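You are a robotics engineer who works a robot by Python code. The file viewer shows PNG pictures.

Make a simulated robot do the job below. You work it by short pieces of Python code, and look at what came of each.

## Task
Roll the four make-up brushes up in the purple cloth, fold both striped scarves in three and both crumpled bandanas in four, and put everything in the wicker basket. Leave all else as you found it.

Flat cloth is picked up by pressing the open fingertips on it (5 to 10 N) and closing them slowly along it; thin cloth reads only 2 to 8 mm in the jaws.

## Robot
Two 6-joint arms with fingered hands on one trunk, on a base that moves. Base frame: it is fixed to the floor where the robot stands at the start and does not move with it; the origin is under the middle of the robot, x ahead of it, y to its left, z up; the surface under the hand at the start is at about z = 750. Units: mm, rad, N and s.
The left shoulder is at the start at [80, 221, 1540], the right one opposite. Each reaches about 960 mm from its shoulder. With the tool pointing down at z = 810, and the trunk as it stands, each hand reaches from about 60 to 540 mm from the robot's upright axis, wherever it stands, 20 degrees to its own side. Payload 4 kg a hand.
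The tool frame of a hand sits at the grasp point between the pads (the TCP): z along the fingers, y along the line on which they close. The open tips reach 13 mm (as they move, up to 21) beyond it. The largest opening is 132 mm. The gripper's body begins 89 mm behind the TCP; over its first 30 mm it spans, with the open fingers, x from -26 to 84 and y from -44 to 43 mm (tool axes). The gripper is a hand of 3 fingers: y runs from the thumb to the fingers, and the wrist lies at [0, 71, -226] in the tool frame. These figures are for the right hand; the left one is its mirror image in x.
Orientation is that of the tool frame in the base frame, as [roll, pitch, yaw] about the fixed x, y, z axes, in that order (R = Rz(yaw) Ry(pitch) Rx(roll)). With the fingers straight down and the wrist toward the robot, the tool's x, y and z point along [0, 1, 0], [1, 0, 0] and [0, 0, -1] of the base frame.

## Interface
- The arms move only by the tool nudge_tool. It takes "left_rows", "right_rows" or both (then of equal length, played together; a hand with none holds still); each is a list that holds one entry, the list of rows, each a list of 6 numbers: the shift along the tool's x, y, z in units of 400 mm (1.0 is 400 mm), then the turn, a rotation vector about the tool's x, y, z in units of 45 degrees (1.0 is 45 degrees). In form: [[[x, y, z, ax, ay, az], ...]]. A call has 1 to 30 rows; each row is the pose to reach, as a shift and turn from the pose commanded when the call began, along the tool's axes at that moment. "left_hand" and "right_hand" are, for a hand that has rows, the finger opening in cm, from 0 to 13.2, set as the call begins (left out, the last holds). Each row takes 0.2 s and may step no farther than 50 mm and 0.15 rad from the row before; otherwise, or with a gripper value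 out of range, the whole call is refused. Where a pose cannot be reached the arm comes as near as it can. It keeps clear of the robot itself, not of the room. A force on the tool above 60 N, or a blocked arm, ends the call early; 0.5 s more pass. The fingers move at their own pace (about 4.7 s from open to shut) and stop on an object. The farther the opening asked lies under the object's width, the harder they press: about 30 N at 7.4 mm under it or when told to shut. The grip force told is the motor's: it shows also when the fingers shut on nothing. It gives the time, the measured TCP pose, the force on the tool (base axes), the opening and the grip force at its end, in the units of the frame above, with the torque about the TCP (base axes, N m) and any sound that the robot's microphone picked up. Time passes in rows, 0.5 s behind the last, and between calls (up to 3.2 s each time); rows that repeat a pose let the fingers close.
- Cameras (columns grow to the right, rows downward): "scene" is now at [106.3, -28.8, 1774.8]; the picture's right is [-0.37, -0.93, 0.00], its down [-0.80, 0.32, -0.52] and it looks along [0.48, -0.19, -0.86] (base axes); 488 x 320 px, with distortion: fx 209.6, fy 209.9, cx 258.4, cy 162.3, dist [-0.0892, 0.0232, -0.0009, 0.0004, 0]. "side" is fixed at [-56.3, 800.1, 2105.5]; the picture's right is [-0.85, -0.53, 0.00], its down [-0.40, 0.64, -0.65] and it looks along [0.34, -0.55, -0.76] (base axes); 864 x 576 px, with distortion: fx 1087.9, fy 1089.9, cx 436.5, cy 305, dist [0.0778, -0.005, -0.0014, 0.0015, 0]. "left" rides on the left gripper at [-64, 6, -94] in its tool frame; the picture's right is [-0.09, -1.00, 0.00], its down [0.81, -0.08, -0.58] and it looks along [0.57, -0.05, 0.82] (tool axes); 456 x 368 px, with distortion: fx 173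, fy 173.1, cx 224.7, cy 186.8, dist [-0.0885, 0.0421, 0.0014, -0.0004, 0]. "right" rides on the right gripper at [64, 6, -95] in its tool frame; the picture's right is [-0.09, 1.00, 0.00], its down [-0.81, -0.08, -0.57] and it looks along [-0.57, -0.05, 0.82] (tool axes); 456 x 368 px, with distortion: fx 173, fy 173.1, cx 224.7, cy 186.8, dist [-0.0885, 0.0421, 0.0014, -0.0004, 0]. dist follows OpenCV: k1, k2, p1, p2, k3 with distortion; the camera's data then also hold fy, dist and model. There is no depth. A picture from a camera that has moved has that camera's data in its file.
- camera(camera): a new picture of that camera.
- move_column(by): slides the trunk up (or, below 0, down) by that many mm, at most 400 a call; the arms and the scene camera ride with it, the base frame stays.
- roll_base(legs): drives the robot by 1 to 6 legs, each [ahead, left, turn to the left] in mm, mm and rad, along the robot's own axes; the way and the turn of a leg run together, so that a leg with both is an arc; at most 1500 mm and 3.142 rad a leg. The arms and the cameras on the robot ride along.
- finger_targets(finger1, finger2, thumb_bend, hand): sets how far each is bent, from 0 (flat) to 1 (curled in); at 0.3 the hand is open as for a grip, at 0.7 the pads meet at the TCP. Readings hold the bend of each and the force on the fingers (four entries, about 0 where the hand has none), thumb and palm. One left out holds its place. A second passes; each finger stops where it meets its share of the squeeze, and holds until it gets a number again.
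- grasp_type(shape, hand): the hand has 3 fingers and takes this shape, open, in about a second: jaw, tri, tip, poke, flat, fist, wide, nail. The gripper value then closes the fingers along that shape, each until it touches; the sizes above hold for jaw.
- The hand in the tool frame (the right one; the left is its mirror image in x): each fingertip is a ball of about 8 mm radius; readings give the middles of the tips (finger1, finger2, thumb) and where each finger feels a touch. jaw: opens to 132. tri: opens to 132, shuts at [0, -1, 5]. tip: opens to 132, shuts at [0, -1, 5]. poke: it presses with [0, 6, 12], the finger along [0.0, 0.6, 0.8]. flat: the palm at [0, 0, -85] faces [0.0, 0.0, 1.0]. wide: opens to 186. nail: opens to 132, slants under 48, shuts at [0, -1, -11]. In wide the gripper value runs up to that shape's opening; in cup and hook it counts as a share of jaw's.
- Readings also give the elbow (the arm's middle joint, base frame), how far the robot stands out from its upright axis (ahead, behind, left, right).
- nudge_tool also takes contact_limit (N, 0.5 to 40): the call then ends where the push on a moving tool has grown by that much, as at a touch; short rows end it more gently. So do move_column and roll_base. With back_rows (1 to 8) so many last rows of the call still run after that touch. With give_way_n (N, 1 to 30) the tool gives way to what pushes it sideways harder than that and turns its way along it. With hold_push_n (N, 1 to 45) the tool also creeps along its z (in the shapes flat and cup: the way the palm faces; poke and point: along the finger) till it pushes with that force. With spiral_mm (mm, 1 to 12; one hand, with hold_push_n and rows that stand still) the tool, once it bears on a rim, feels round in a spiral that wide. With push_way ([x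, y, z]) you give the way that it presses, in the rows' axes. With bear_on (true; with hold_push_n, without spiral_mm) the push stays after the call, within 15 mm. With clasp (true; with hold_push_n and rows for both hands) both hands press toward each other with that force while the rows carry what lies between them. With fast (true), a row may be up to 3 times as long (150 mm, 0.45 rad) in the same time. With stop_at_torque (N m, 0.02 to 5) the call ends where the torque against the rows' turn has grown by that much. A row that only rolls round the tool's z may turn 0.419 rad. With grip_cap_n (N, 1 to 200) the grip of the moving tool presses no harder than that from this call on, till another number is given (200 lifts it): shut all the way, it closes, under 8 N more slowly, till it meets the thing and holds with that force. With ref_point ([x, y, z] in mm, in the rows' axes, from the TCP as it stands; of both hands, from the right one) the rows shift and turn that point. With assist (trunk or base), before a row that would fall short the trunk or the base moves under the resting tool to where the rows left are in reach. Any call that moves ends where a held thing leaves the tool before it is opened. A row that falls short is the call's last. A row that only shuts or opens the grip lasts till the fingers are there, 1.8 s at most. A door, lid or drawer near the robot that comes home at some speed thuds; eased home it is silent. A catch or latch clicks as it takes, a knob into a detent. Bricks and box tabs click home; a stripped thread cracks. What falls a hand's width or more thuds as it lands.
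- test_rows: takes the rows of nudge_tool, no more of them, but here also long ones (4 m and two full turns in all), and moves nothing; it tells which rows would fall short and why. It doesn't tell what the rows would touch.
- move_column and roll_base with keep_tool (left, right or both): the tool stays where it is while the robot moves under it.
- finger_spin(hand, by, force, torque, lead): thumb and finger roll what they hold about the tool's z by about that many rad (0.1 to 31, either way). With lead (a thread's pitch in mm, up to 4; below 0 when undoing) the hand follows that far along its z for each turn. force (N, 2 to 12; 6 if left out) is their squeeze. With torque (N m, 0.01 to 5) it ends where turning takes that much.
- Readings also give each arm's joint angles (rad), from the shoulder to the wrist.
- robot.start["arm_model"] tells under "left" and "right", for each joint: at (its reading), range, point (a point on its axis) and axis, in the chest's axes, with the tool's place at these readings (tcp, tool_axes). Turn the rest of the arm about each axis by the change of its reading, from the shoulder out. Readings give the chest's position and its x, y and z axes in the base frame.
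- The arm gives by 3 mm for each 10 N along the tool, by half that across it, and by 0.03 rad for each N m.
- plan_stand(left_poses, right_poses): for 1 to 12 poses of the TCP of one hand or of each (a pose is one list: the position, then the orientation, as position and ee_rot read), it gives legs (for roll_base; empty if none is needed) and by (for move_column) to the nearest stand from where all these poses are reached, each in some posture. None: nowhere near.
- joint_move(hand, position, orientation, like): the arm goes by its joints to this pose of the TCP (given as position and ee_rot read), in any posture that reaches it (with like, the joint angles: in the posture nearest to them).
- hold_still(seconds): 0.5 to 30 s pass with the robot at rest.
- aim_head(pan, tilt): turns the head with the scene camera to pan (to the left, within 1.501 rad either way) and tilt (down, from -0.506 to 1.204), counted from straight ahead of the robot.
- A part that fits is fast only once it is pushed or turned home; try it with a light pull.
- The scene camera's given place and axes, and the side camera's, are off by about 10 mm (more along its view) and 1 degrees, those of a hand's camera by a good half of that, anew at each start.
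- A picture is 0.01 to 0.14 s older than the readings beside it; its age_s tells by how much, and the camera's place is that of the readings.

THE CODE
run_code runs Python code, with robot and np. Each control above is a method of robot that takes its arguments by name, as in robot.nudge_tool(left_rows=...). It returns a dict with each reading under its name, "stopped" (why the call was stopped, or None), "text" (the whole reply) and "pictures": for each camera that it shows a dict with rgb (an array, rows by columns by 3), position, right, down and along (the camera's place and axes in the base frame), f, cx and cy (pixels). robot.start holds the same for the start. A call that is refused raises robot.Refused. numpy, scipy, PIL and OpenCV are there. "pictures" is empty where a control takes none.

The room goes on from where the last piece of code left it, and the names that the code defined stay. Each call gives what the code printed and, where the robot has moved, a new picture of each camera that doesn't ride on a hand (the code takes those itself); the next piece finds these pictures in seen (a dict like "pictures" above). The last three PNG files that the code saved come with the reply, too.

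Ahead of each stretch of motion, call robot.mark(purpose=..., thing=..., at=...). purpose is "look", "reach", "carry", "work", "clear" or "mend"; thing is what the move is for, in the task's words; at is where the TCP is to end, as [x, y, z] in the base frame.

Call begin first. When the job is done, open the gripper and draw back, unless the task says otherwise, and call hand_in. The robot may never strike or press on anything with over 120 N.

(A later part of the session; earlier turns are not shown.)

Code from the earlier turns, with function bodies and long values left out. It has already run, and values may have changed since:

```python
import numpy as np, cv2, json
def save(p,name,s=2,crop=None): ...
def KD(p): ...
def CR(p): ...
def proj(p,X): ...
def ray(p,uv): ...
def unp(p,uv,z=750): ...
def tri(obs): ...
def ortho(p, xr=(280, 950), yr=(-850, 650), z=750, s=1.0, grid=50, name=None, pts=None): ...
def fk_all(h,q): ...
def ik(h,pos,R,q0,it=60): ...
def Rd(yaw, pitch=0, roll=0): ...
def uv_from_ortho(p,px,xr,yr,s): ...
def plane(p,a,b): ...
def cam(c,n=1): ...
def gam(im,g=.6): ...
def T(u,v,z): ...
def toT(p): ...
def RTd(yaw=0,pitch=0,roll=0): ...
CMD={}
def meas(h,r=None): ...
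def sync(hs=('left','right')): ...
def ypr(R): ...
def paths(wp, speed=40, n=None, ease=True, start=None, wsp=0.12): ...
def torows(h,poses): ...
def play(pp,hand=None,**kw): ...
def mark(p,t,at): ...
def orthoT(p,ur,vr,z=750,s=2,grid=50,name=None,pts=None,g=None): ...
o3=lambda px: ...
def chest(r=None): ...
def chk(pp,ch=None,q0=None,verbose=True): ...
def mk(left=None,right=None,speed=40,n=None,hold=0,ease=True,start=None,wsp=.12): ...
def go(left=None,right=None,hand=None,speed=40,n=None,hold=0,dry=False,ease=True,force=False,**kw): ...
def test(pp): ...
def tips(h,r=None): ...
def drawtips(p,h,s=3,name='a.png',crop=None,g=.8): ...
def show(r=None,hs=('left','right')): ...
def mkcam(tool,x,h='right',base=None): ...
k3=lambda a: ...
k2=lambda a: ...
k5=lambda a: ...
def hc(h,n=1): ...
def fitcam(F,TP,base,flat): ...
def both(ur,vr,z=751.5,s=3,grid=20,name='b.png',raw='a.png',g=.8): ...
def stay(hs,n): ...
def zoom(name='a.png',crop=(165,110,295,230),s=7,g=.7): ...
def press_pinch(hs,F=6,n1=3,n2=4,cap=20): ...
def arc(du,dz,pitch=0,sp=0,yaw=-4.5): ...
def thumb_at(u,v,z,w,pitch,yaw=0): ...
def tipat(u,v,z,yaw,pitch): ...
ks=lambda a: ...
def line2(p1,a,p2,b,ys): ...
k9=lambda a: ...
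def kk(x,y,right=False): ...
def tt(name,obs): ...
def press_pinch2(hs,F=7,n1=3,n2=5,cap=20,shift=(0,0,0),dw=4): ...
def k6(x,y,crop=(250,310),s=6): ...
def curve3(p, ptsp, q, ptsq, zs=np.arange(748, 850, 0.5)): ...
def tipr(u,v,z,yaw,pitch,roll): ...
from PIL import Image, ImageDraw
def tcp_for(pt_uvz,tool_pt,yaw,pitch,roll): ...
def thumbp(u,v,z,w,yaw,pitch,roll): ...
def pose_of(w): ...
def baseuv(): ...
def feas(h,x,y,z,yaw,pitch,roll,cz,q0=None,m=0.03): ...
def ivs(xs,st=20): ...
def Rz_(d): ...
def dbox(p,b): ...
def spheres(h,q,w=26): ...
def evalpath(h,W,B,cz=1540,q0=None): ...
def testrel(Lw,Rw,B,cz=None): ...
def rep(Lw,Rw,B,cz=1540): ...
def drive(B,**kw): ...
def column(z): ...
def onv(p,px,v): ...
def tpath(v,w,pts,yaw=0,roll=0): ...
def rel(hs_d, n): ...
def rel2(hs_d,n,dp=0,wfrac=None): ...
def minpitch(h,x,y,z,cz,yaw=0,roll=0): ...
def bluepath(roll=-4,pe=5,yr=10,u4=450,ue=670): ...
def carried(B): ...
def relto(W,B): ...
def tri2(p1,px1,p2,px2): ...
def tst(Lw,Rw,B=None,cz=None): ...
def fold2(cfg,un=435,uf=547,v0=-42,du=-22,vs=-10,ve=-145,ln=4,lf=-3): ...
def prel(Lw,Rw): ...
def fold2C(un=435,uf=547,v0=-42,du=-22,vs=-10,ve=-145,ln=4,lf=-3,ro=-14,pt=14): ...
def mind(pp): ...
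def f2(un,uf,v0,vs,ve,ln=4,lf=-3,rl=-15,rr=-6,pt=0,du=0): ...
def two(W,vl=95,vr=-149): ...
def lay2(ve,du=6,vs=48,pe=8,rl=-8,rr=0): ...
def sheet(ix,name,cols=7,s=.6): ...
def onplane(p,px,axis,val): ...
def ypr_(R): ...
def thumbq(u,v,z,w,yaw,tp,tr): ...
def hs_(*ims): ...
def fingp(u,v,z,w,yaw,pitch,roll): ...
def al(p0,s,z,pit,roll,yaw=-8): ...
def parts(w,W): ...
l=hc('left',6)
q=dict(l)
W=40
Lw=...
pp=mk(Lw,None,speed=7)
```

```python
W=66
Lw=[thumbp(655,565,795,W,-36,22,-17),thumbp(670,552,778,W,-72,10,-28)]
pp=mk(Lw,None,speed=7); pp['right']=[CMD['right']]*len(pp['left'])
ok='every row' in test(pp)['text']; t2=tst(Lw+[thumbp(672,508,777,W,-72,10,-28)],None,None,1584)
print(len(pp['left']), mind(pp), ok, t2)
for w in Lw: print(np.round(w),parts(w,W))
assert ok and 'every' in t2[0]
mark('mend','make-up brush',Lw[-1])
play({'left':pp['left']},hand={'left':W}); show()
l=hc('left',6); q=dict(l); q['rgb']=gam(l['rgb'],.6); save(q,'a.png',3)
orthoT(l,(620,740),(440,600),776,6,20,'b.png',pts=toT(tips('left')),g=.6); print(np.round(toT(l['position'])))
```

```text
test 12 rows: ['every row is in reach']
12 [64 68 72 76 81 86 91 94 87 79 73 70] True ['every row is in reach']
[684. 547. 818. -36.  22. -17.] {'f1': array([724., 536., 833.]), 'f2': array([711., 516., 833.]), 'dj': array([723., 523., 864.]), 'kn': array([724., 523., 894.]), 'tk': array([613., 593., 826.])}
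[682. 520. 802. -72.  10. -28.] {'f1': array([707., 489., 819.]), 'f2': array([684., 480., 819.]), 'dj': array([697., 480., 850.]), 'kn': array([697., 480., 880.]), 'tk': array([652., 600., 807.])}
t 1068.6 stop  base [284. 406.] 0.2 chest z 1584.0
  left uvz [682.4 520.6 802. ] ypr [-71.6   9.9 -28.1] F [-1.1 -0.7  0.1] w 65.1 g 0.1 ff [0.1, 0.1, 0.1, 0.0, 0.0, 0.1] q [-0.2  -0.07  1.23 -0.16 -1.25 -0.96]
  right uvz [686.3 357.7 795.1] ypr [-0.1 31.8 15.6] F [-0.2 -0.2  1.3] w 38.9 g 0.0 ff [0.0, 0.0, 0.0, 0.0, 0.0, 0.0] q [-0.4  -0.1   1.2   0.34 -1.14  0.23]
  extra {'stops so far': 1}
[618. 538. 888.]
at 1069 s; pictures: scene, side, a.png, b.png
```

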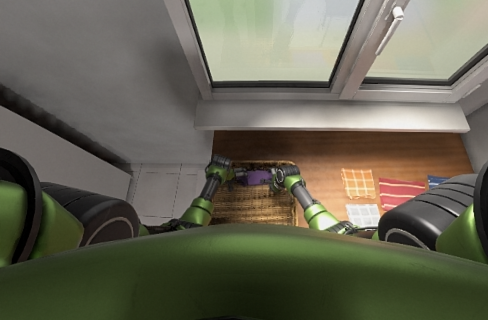

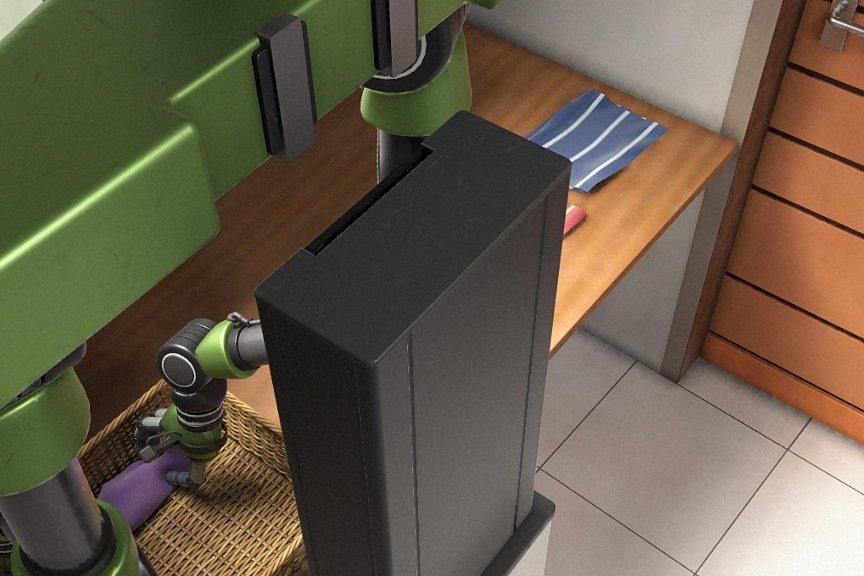

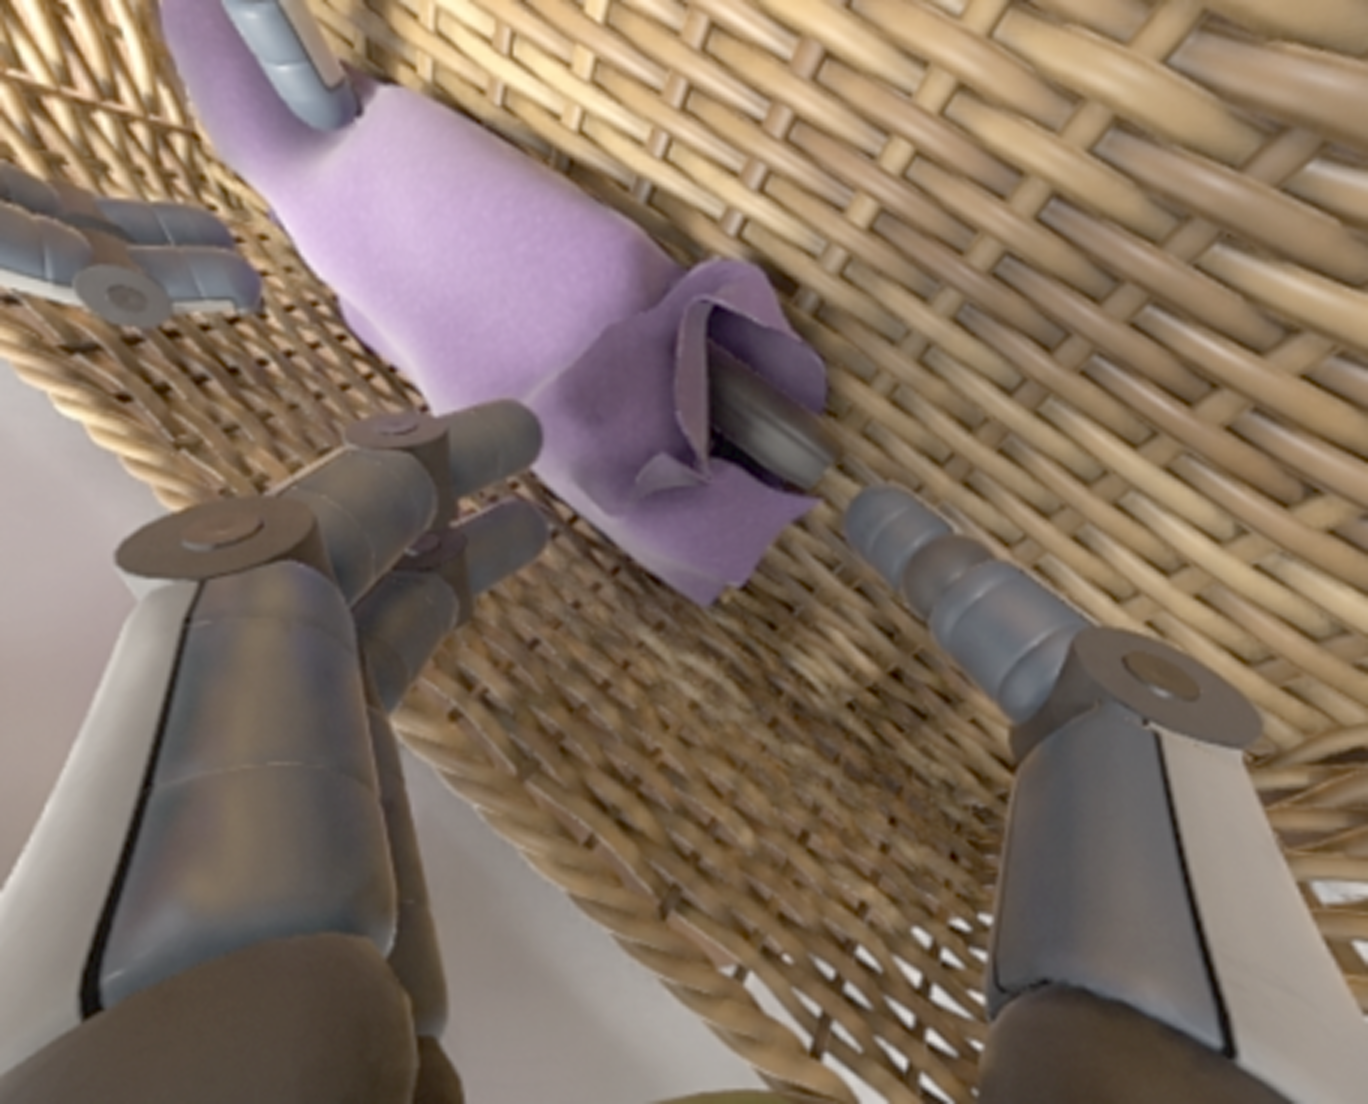

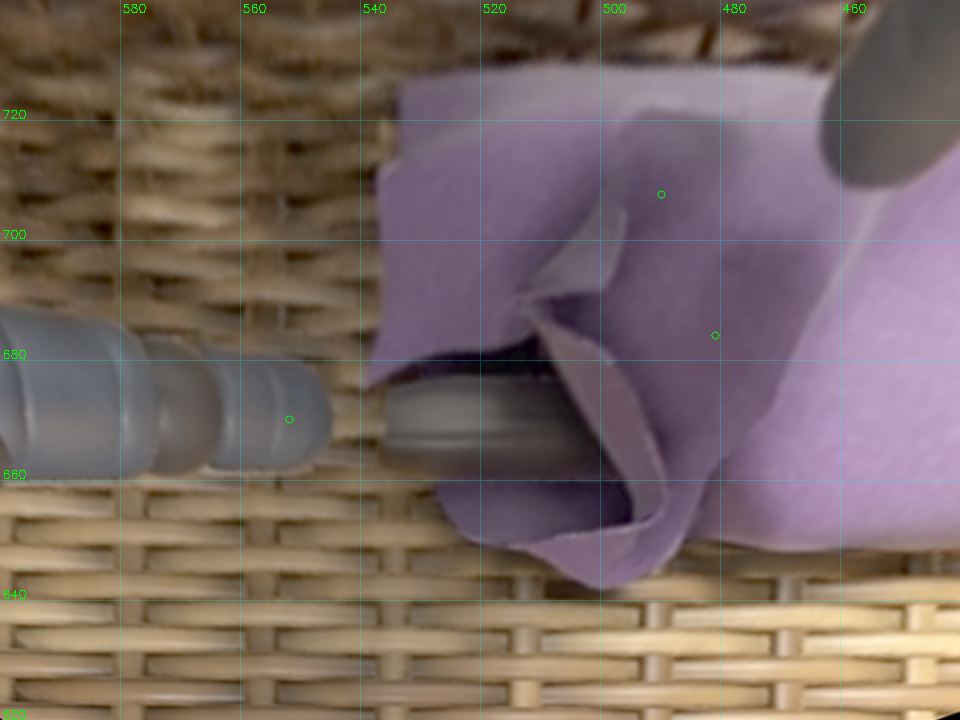

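```python
W=66
Lw=[thumbp(668.5,542,776.5,W,-72,10,-28),thumbp(669,513,776.5,W,-72,10,-28)]
pp=mk(Lw,None,speed=6)
mark('mend','make-up brush',Lw[-1])
play(pp,contact_limit=4); show()
l=hc('left',4); r=hc('right',4)
Image.fromarray(np.hstack([cv2.resize(gam(q['rgb'],.6),None,fx=2,fy=2,interpolation=cv2.INTER_CUBIC) for q in (l,r)])).save('a.png')
orthoT(l,(620,740),(440,600),776,6,20,'b.png',pts=toT(tips('left')),g=.6)
```

```text
t 1070.9 stop  base [284. 406.] 0.2 chest z 1584.0
  left uvz [681.  481.6 800.3] ypr [-71.5  10.  -28. ] F [-1.5 -0.5  0.6] w 65.5 g 0.0 ff [0.0, 0.0, 0.1, 0.1, 0.4, 0.0] q [-0.32 -0.05  1.19 -0.15 -1.26 -0.84]
  right uvz [686.2 357.6 795.2] ypr [-0.1 31.8 15.6] F [-0.4 -0.   1.5] w 38.9 g 0.2 ff [0.0, 0.0, 0.0, 0.0, 0.0, 0.0] q [-0.4  -0.1   1.2   0.34 -1.14  0.23]
  extra {'left_touch': [None, None, [-0.8, -37.4, 11.5]], 'stops so far': 1}
at 1071 s; pictures: scene, side, a.png, b.png
```

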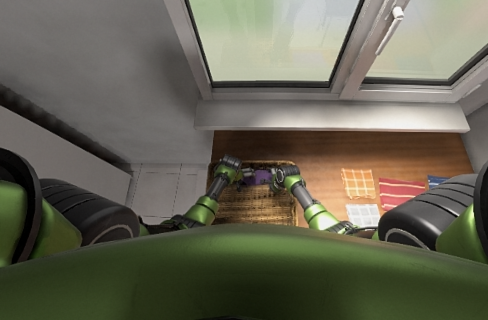

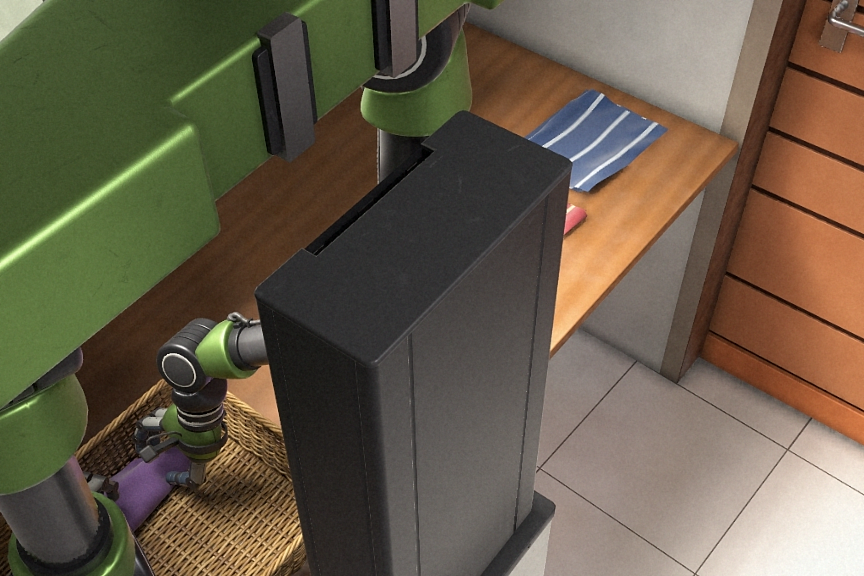

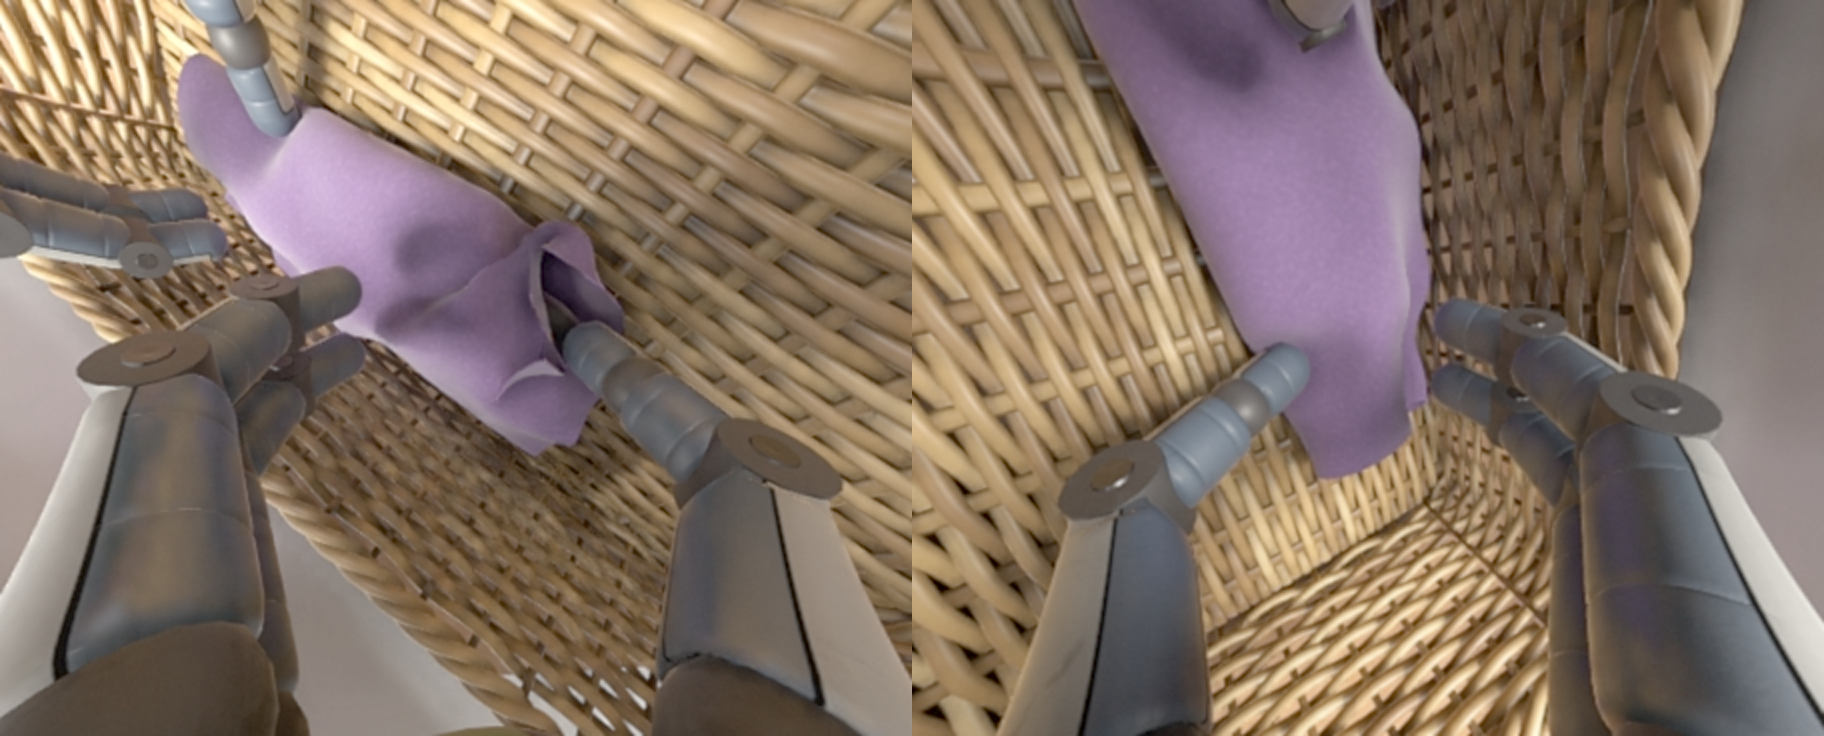

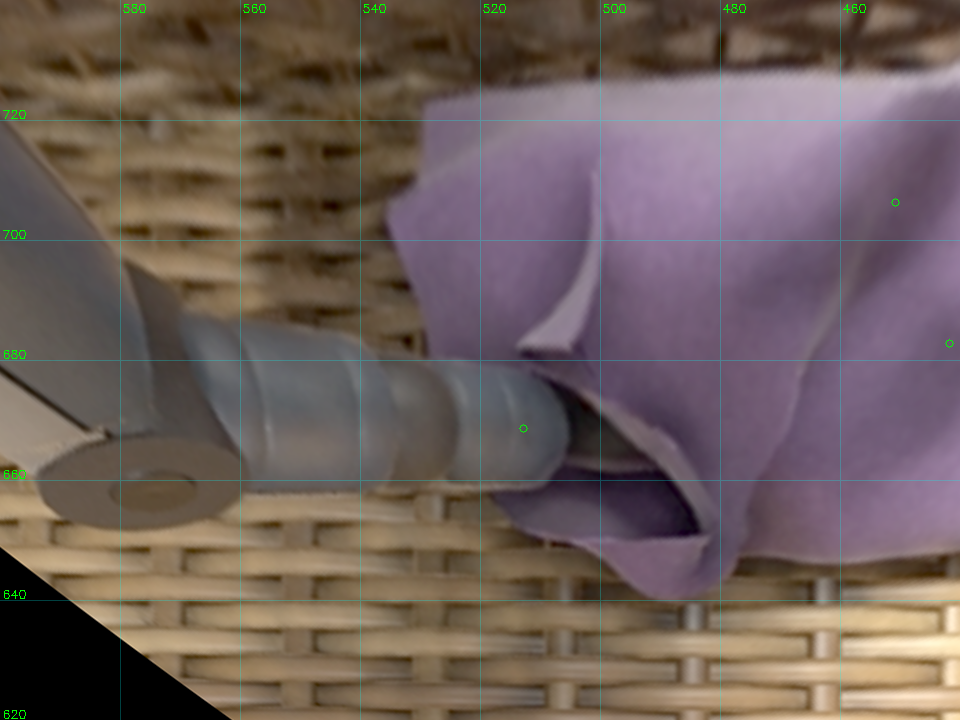

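```python
Lw=[thumbp(666,528,778,66,-76,7,-22),thumbp(662,538,782,66,-80,3,-11)]
for w in Lw: print(np.round(w),parts(w,66))
L2=[thumbp(662,542,783,45,-80,3,-13),thumbp(662,552,784,24,-80,4,-17)]
print(np.round(L2[0]),parts(L2[0],45));print(np.round(L2[1]),parts(L2[1],24))
pp=mk(Lw,None,speed=7); ok='every row' in test(pp)['text']; t2=tst(Lw+L2,None,None,1584); print(ok,t2,len(pp['left']))
assert ok and 'every' in t2[0]
mark('mend','purple cloth',L2[-1])
play(pp)
pp=mk(L2,None,n=8); play(pp,hand={'left':24}); show()
l=hc('left',4); r=hc('right',4)
Image.fromarray(np.hstack([cv2.resize(gam(q['rgb'],.6),None,fx=2,fy=2,interpolation=cv2.INTER_CUBIC) for q in (l,r)])).save('a.png')
orthoT(l,(620,740),(420,580),785,6,20,'b.png',pts=toT(tips('left')),g=.6)
```

```text
[675. 493. 798. -76.   7. -22.] {'f1': array([698., 457., 810.]), 'f2': array([674., 451., 810.]), 'dj': array([688., 446., 841.]), 'kn': array([688., 443., 870.]), 'tk': array([653., 574., 813.])}
[669. 499. 794. -80.   3. -11.] {'f1': array([688., 460., 798.]), 'f2': array([665., 456., 798.]), 'dj': array([678., 444., 826.]), 'kn': array([680., 434., 854.]), 'tk': array([654., 577., 825.])}
[667. 513. 794. -80.   3. -13.] {'f1': array([685., 485., 797.]), 'f2': array([661., 480., 797.]), 'dj': array([675., 469., 826.]), 'kn': array([677., 457., 855.]), 'tk': array([653., 586., 824.])}
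[665. 534. 794. -80.   4. -17.] {'f1': array([681., 516., 796.]), 'f2': array([657., 511., 796.]), 'dj': array([671., 502., 825.]), 'kn': array([673., 488., 857.]), 'tk': array([652., 603., 820.])}
test 6 rows: ['every row is in reach']
True ['every row is in reach'] 6
t 1074.7 stop  base [284. 406.] 0.2 chest z 1584.0
  left uvz [665.5 533.7 793.7] ypr [-79.8   3.9 -17.1] F [-1.  -0.3  0.1] w 24.8 g 0.0 ff [0.1, 0.1, 0.0, 0.0, 0.0, 0.0] q [-0.3  -0.05  1.19 -0.36 -1.34 -0.96]
  right uvz [686.2 357.6 795.2] ypr [-0.1 31.8 15.6] F [-0.4 -0.   1.5] w 38.9 g 0.1 ff [0.0, 0.1, 0.0, 0.0, 0.1, 0.0] q [-0.4  -0.1   1.2   0.34 -1.14  0.23]
  extra {'stops so far': 1}
at 1075 s; pictures: scene, side, a.png, b.png
```

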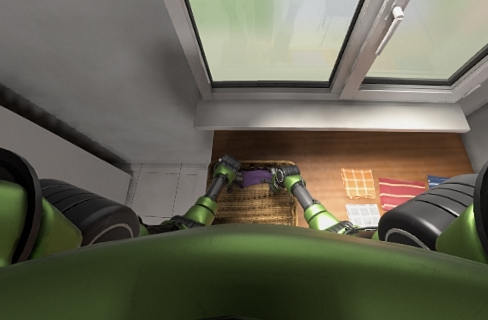

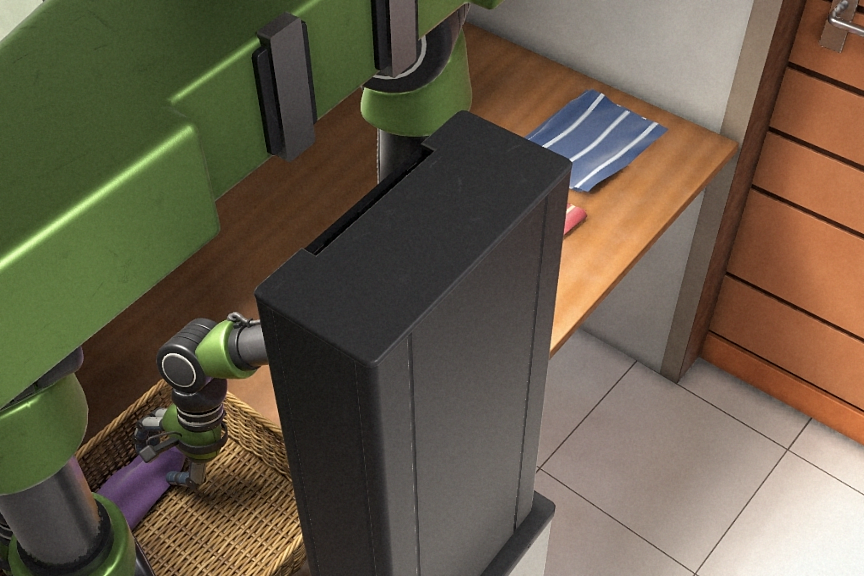

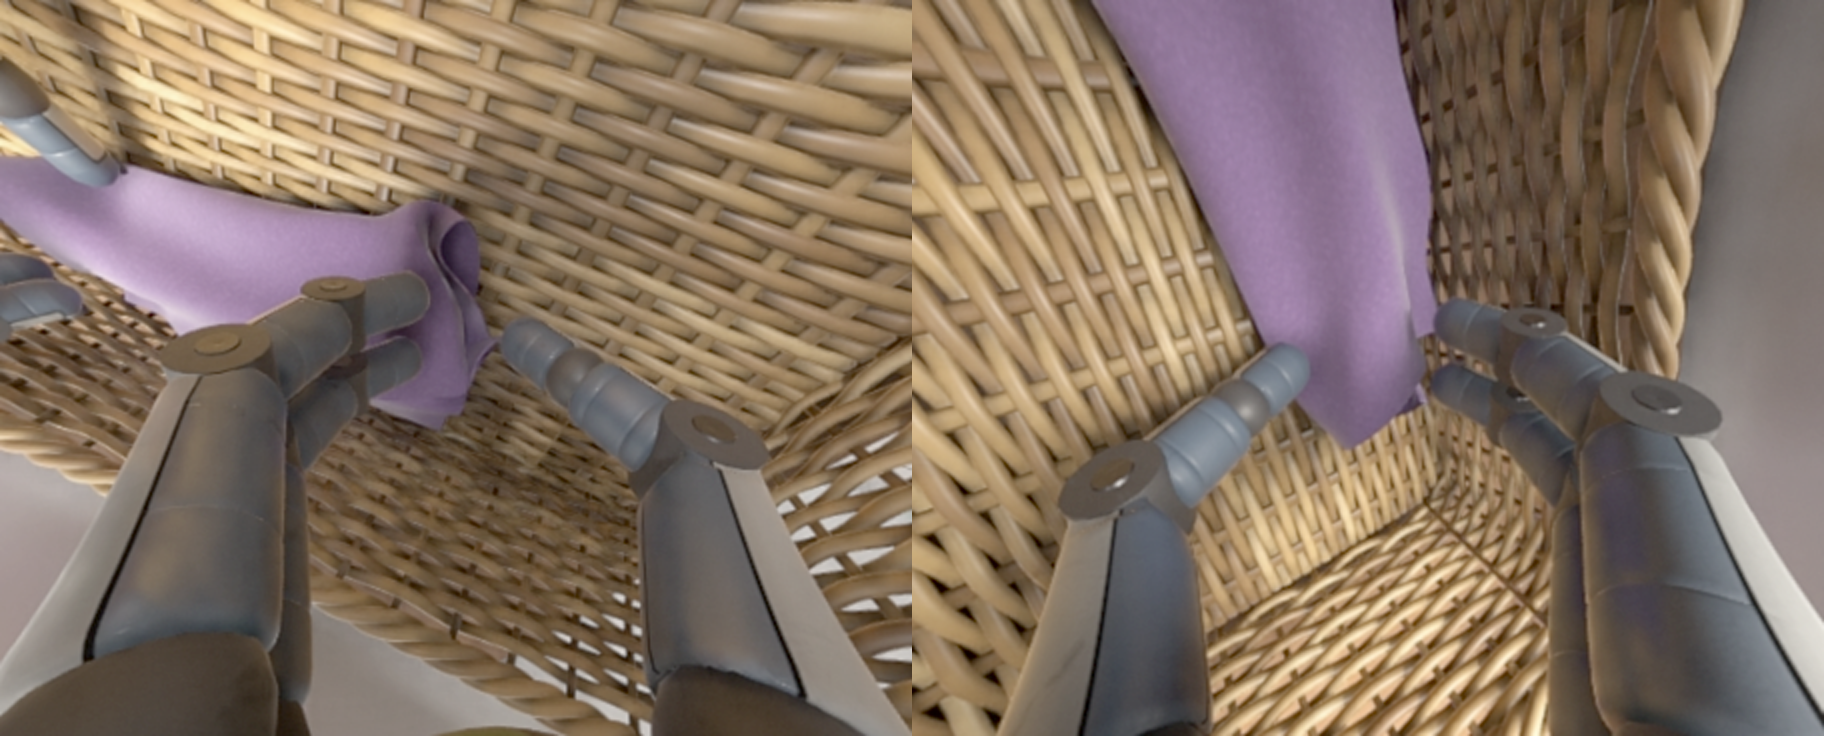

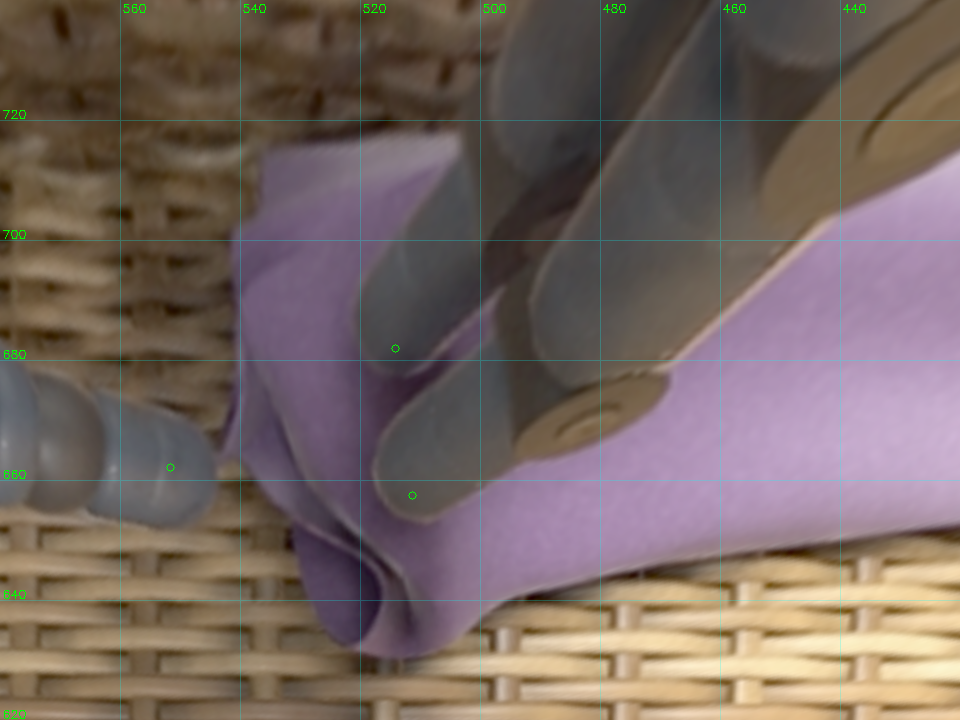

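```python
Lw=[(680,538,800,-78,5,-16),(672,535,840,-55,9,-10),(655,503,895,-8,14,0)]
Rw=[(672,356,800,0,31,15),(660,340,845,-2,24,9),(635,312,895,-8,14,0)]
pp=mk(Lw,Rw,speed=12)
ok='every row' in test(pp)['text']; t2=tst(Lw,Rw,None,1584); print(ok,t2,len(pp['left']),mind(pp))
assert ok and 'every' in t2[0] and mind(pp).min()>=12
mark('clear','purple cloth rolled round the brushes',Lw[-1])
play(pp,hand={'left':44,'right':44}); show()
both((600,760),((400,580),(290,470)),z=782,s=4,grid=20)
p=cam('side',3); save(p,'c.png',4,(40,380,300,576))
```

```text
test 14 rows: ['every row is in reach']
True ['every row is in reach'] 14 [71 79 81 84 88 85 78 70 62 53 44 35 28 24]
t 1078.4 stop  base [284. 406.] 0.2 chest z 1584.0
  left uvz [655.6 503.5 894.7] ypr [-7.7 13.7 -0.2] F [-0.6  0.  -0.4] w 44.1 g 0.0 ff [0.0, 0.1, 0.1, 0.1, 0.0, 0.1] q [-0.41 -0.1   1.56  0.1  -1.91  0.29]
  right uvz [635.9 312.7 895.6] ypr [-7.9 13.8 -0.2] F [-1.  -0.4  0.7] w 42.4 g 0.1 ff [0.0, 0.0, 0.0, 0.0, 0.0, 0.0] q [-0.39 -0.17  1.63  0.26 -1.84  0.54]
  extra {'stops so far': 1}
at 1078 s; pictures: scene, side, a.png, b.png, c.png
```

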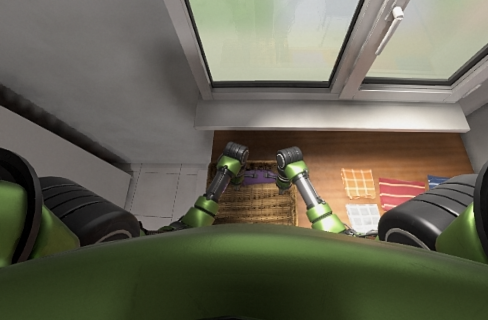

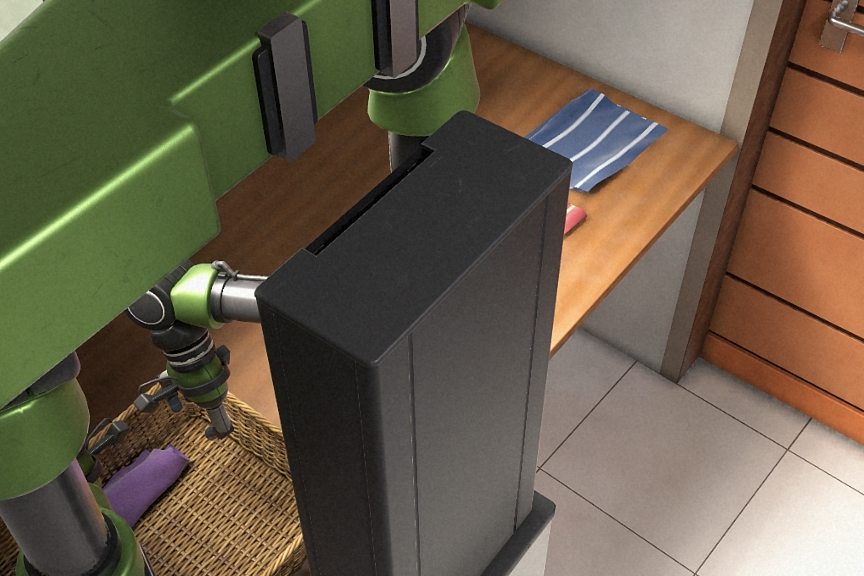

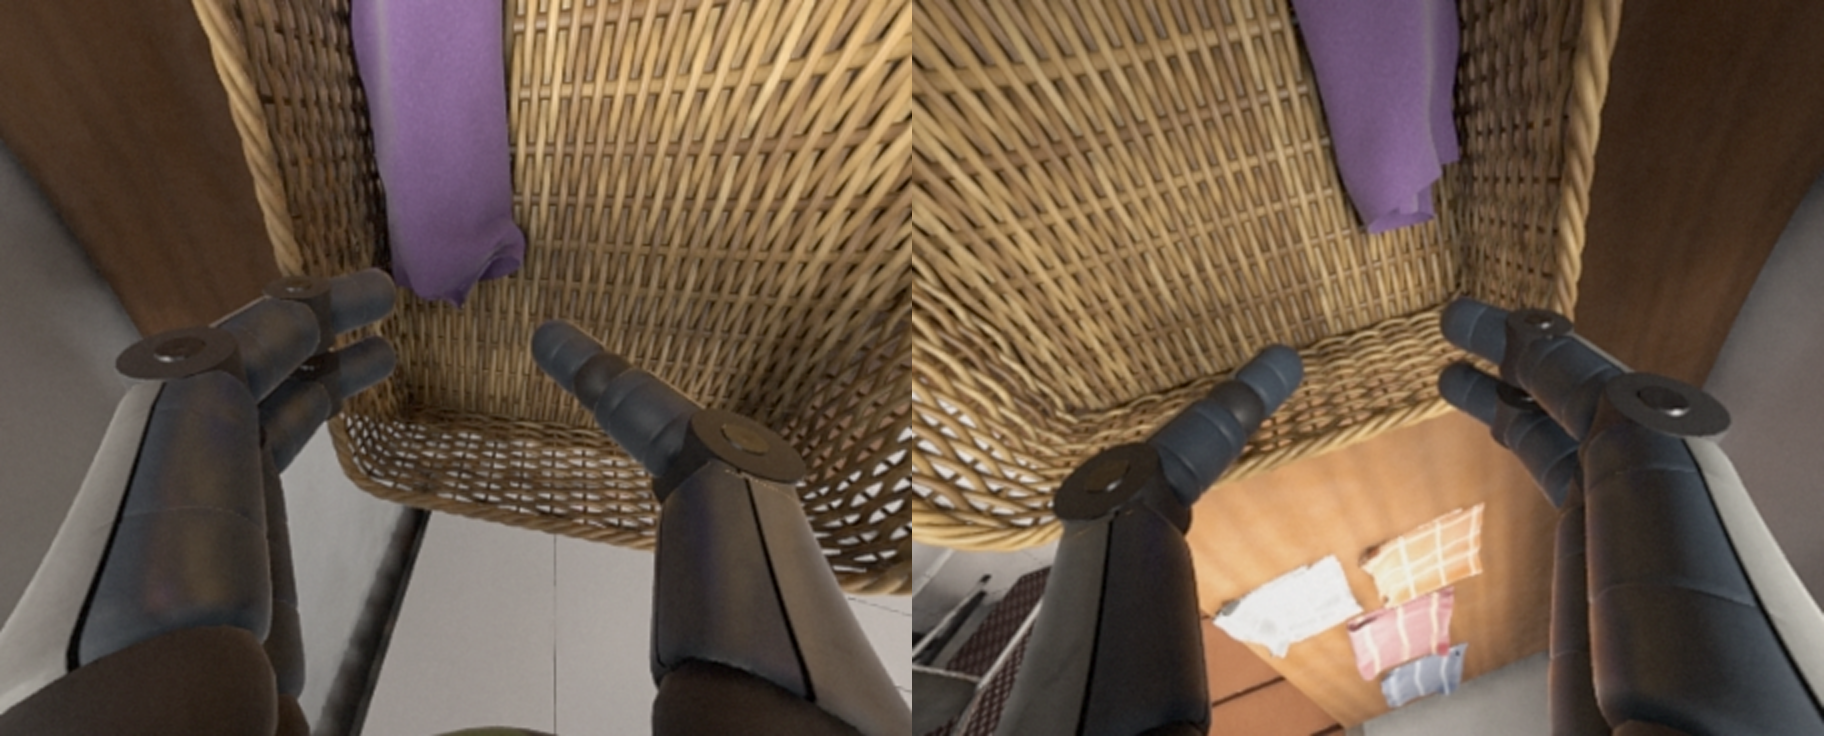

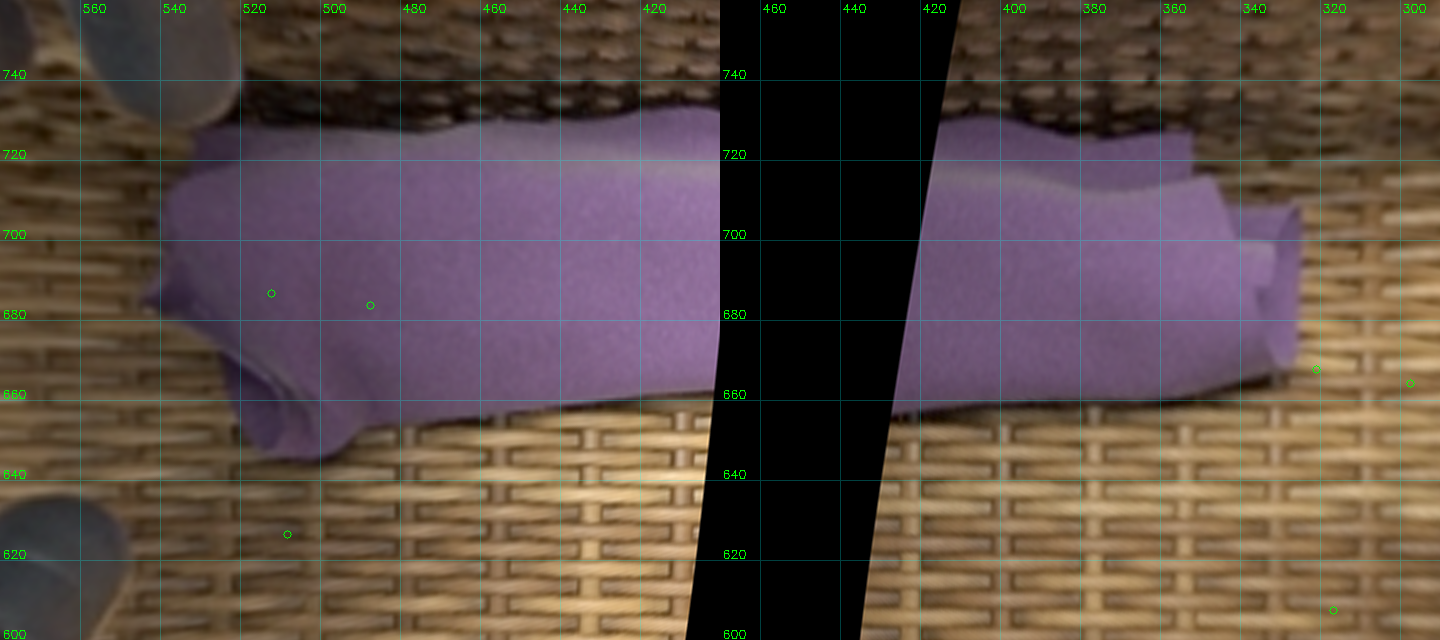

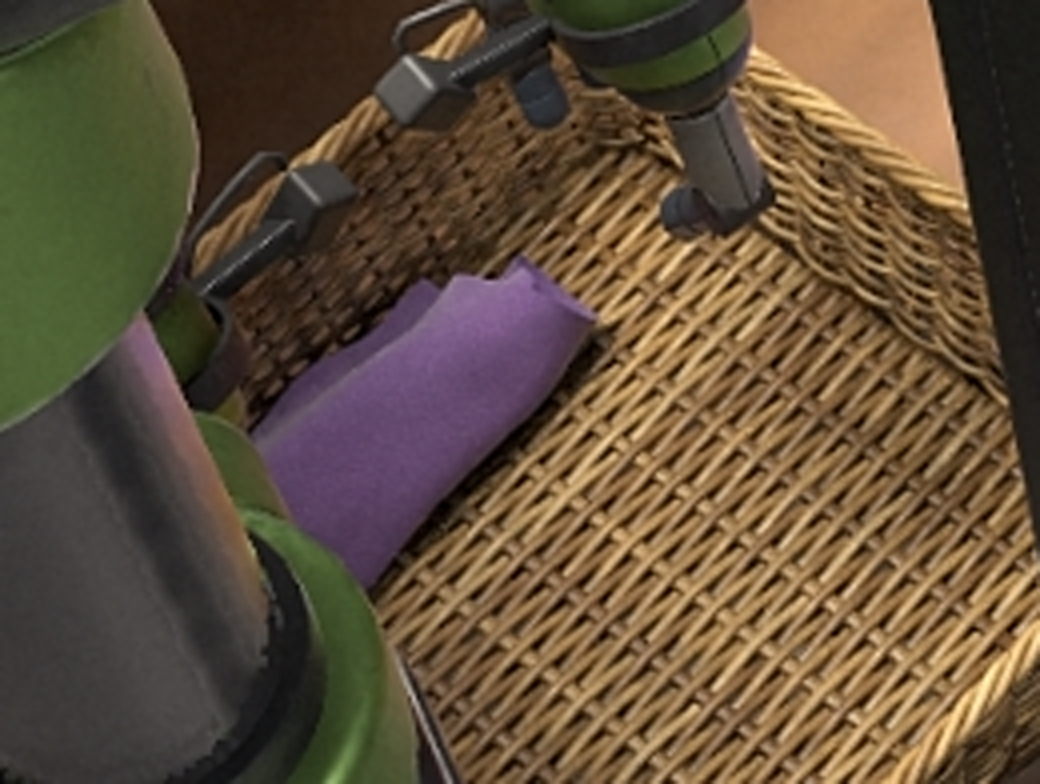

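```python
mark('reach','red striped scarf',(661,-241,895))
drive((290,-338,0.2)); show()
both((450,730),((-380,-160),(-520,-300)),z=760,s=3,grid=20)
p=cam('side',3); save(p,'c.png',3,(0,300,360,576))
```

```text
t 1082.5 stop  base [ 290. -341.] 0.3 chest z 1583.9
  left uvz [ 662.4 -244.7  895.2] ypr [-7.6 13.7  0. ] F [-0.3 -0.7  0. ] w 44.1 g 0.1 ff [0.1, 0.0, 0.0, 0.0, 0.0, 0.1] q [-0.41 -0.11  1.57  0.1  -1.91  0.29]
  right uvz [ 643.4 -435.4  895.3] ypr [-7.7 13.7 -0. ] F [-0.5  0.4  0.7] w 42.4 g 0.0 ff [0.1, 0.0, 0.1, 0.1, 0.0, 0.1] q [-0.39 -0.17  1.63  0.26 -1.84  0.54]
  extra {'stops so far': 1}
at 1082 s; pictures: scene, side, a.png, b.png, c.png
```

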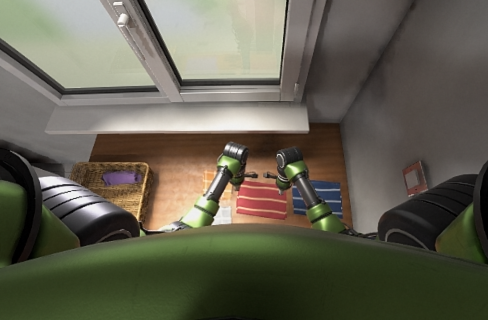

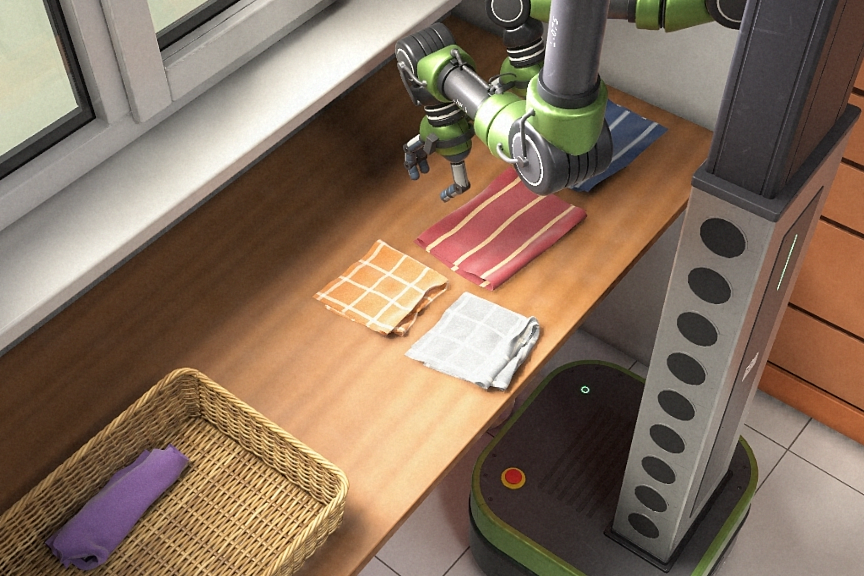

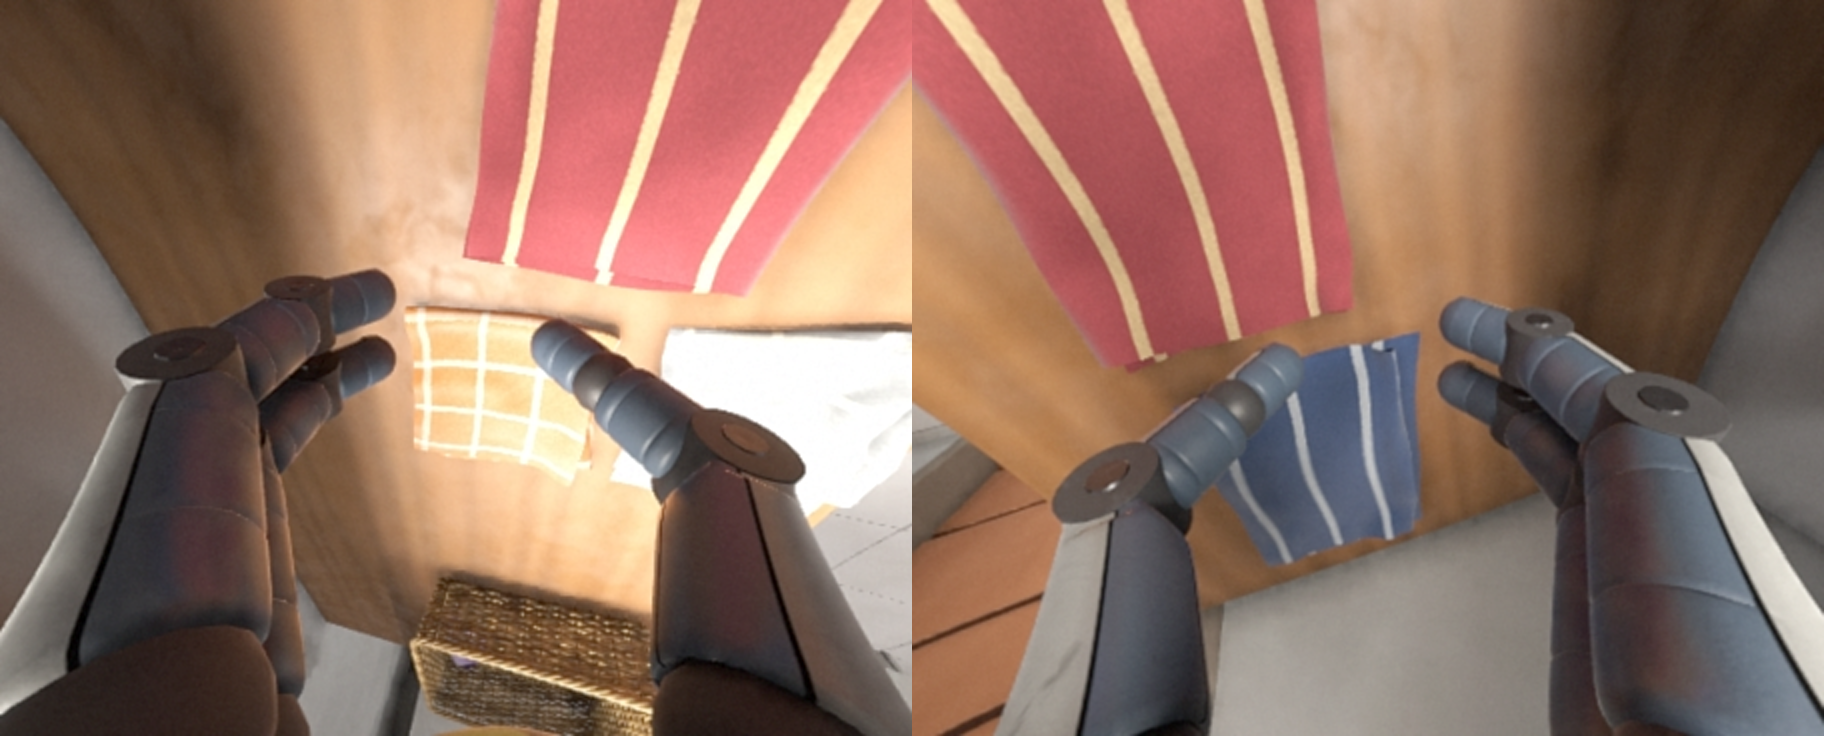

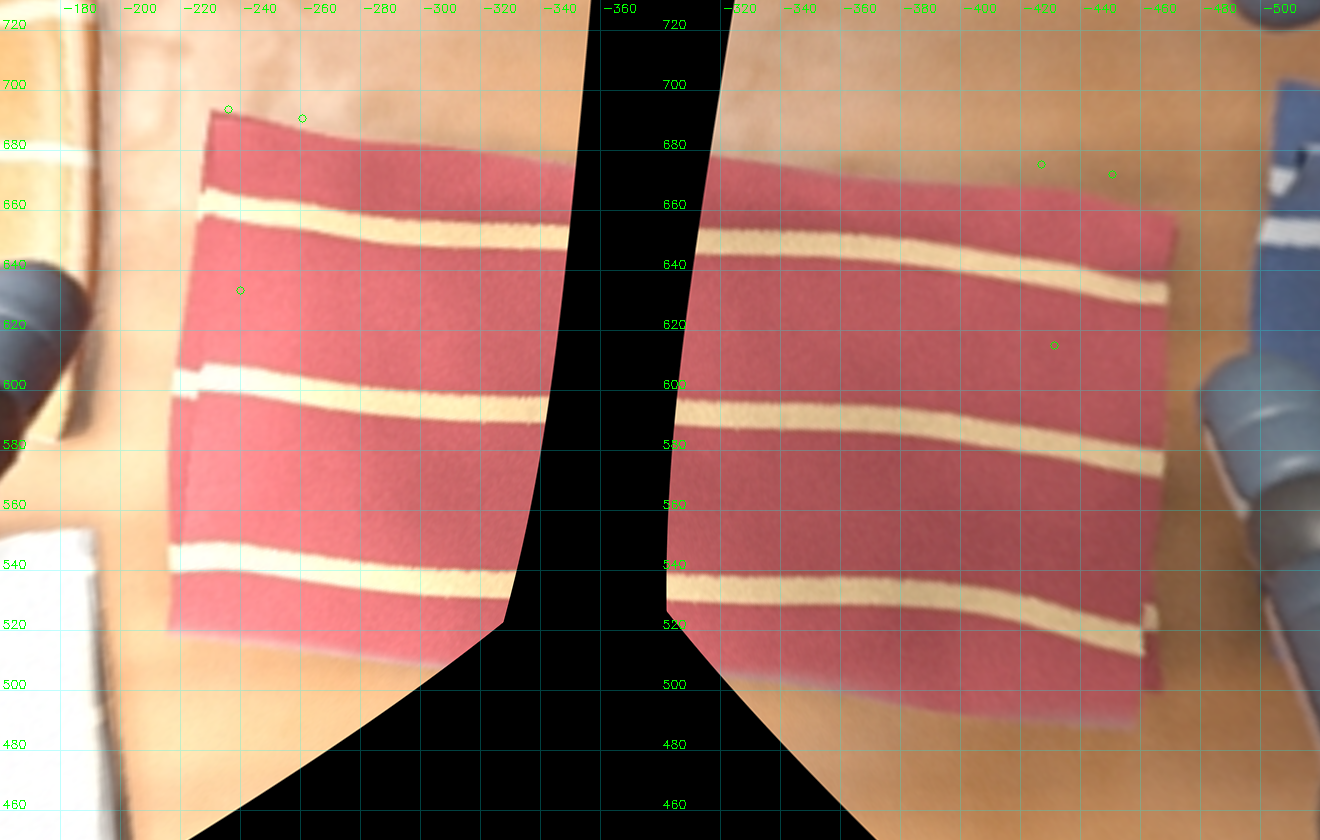

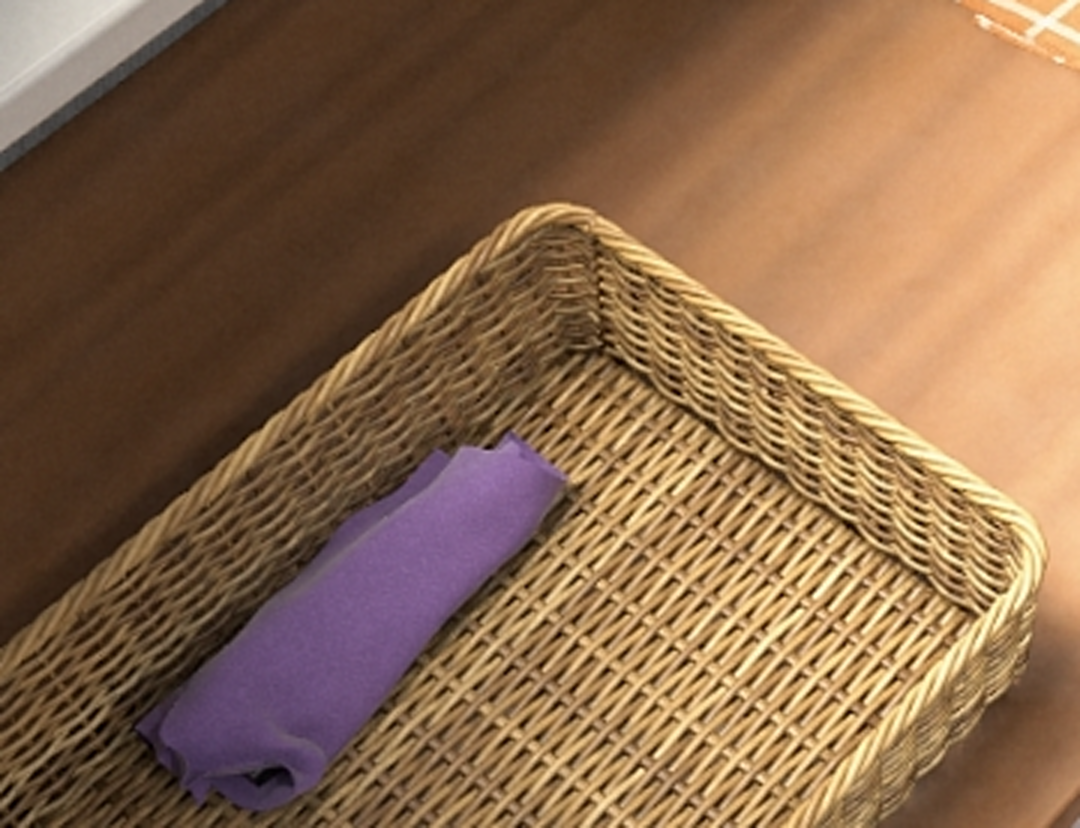

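```python
p=cam('side',8); save(p,'a.png',8,(405,190,545,300))
save(p,'b.png',6,(305,230,555,400))
```

```text
at 1082 s; pictures: a.png, b.png
```

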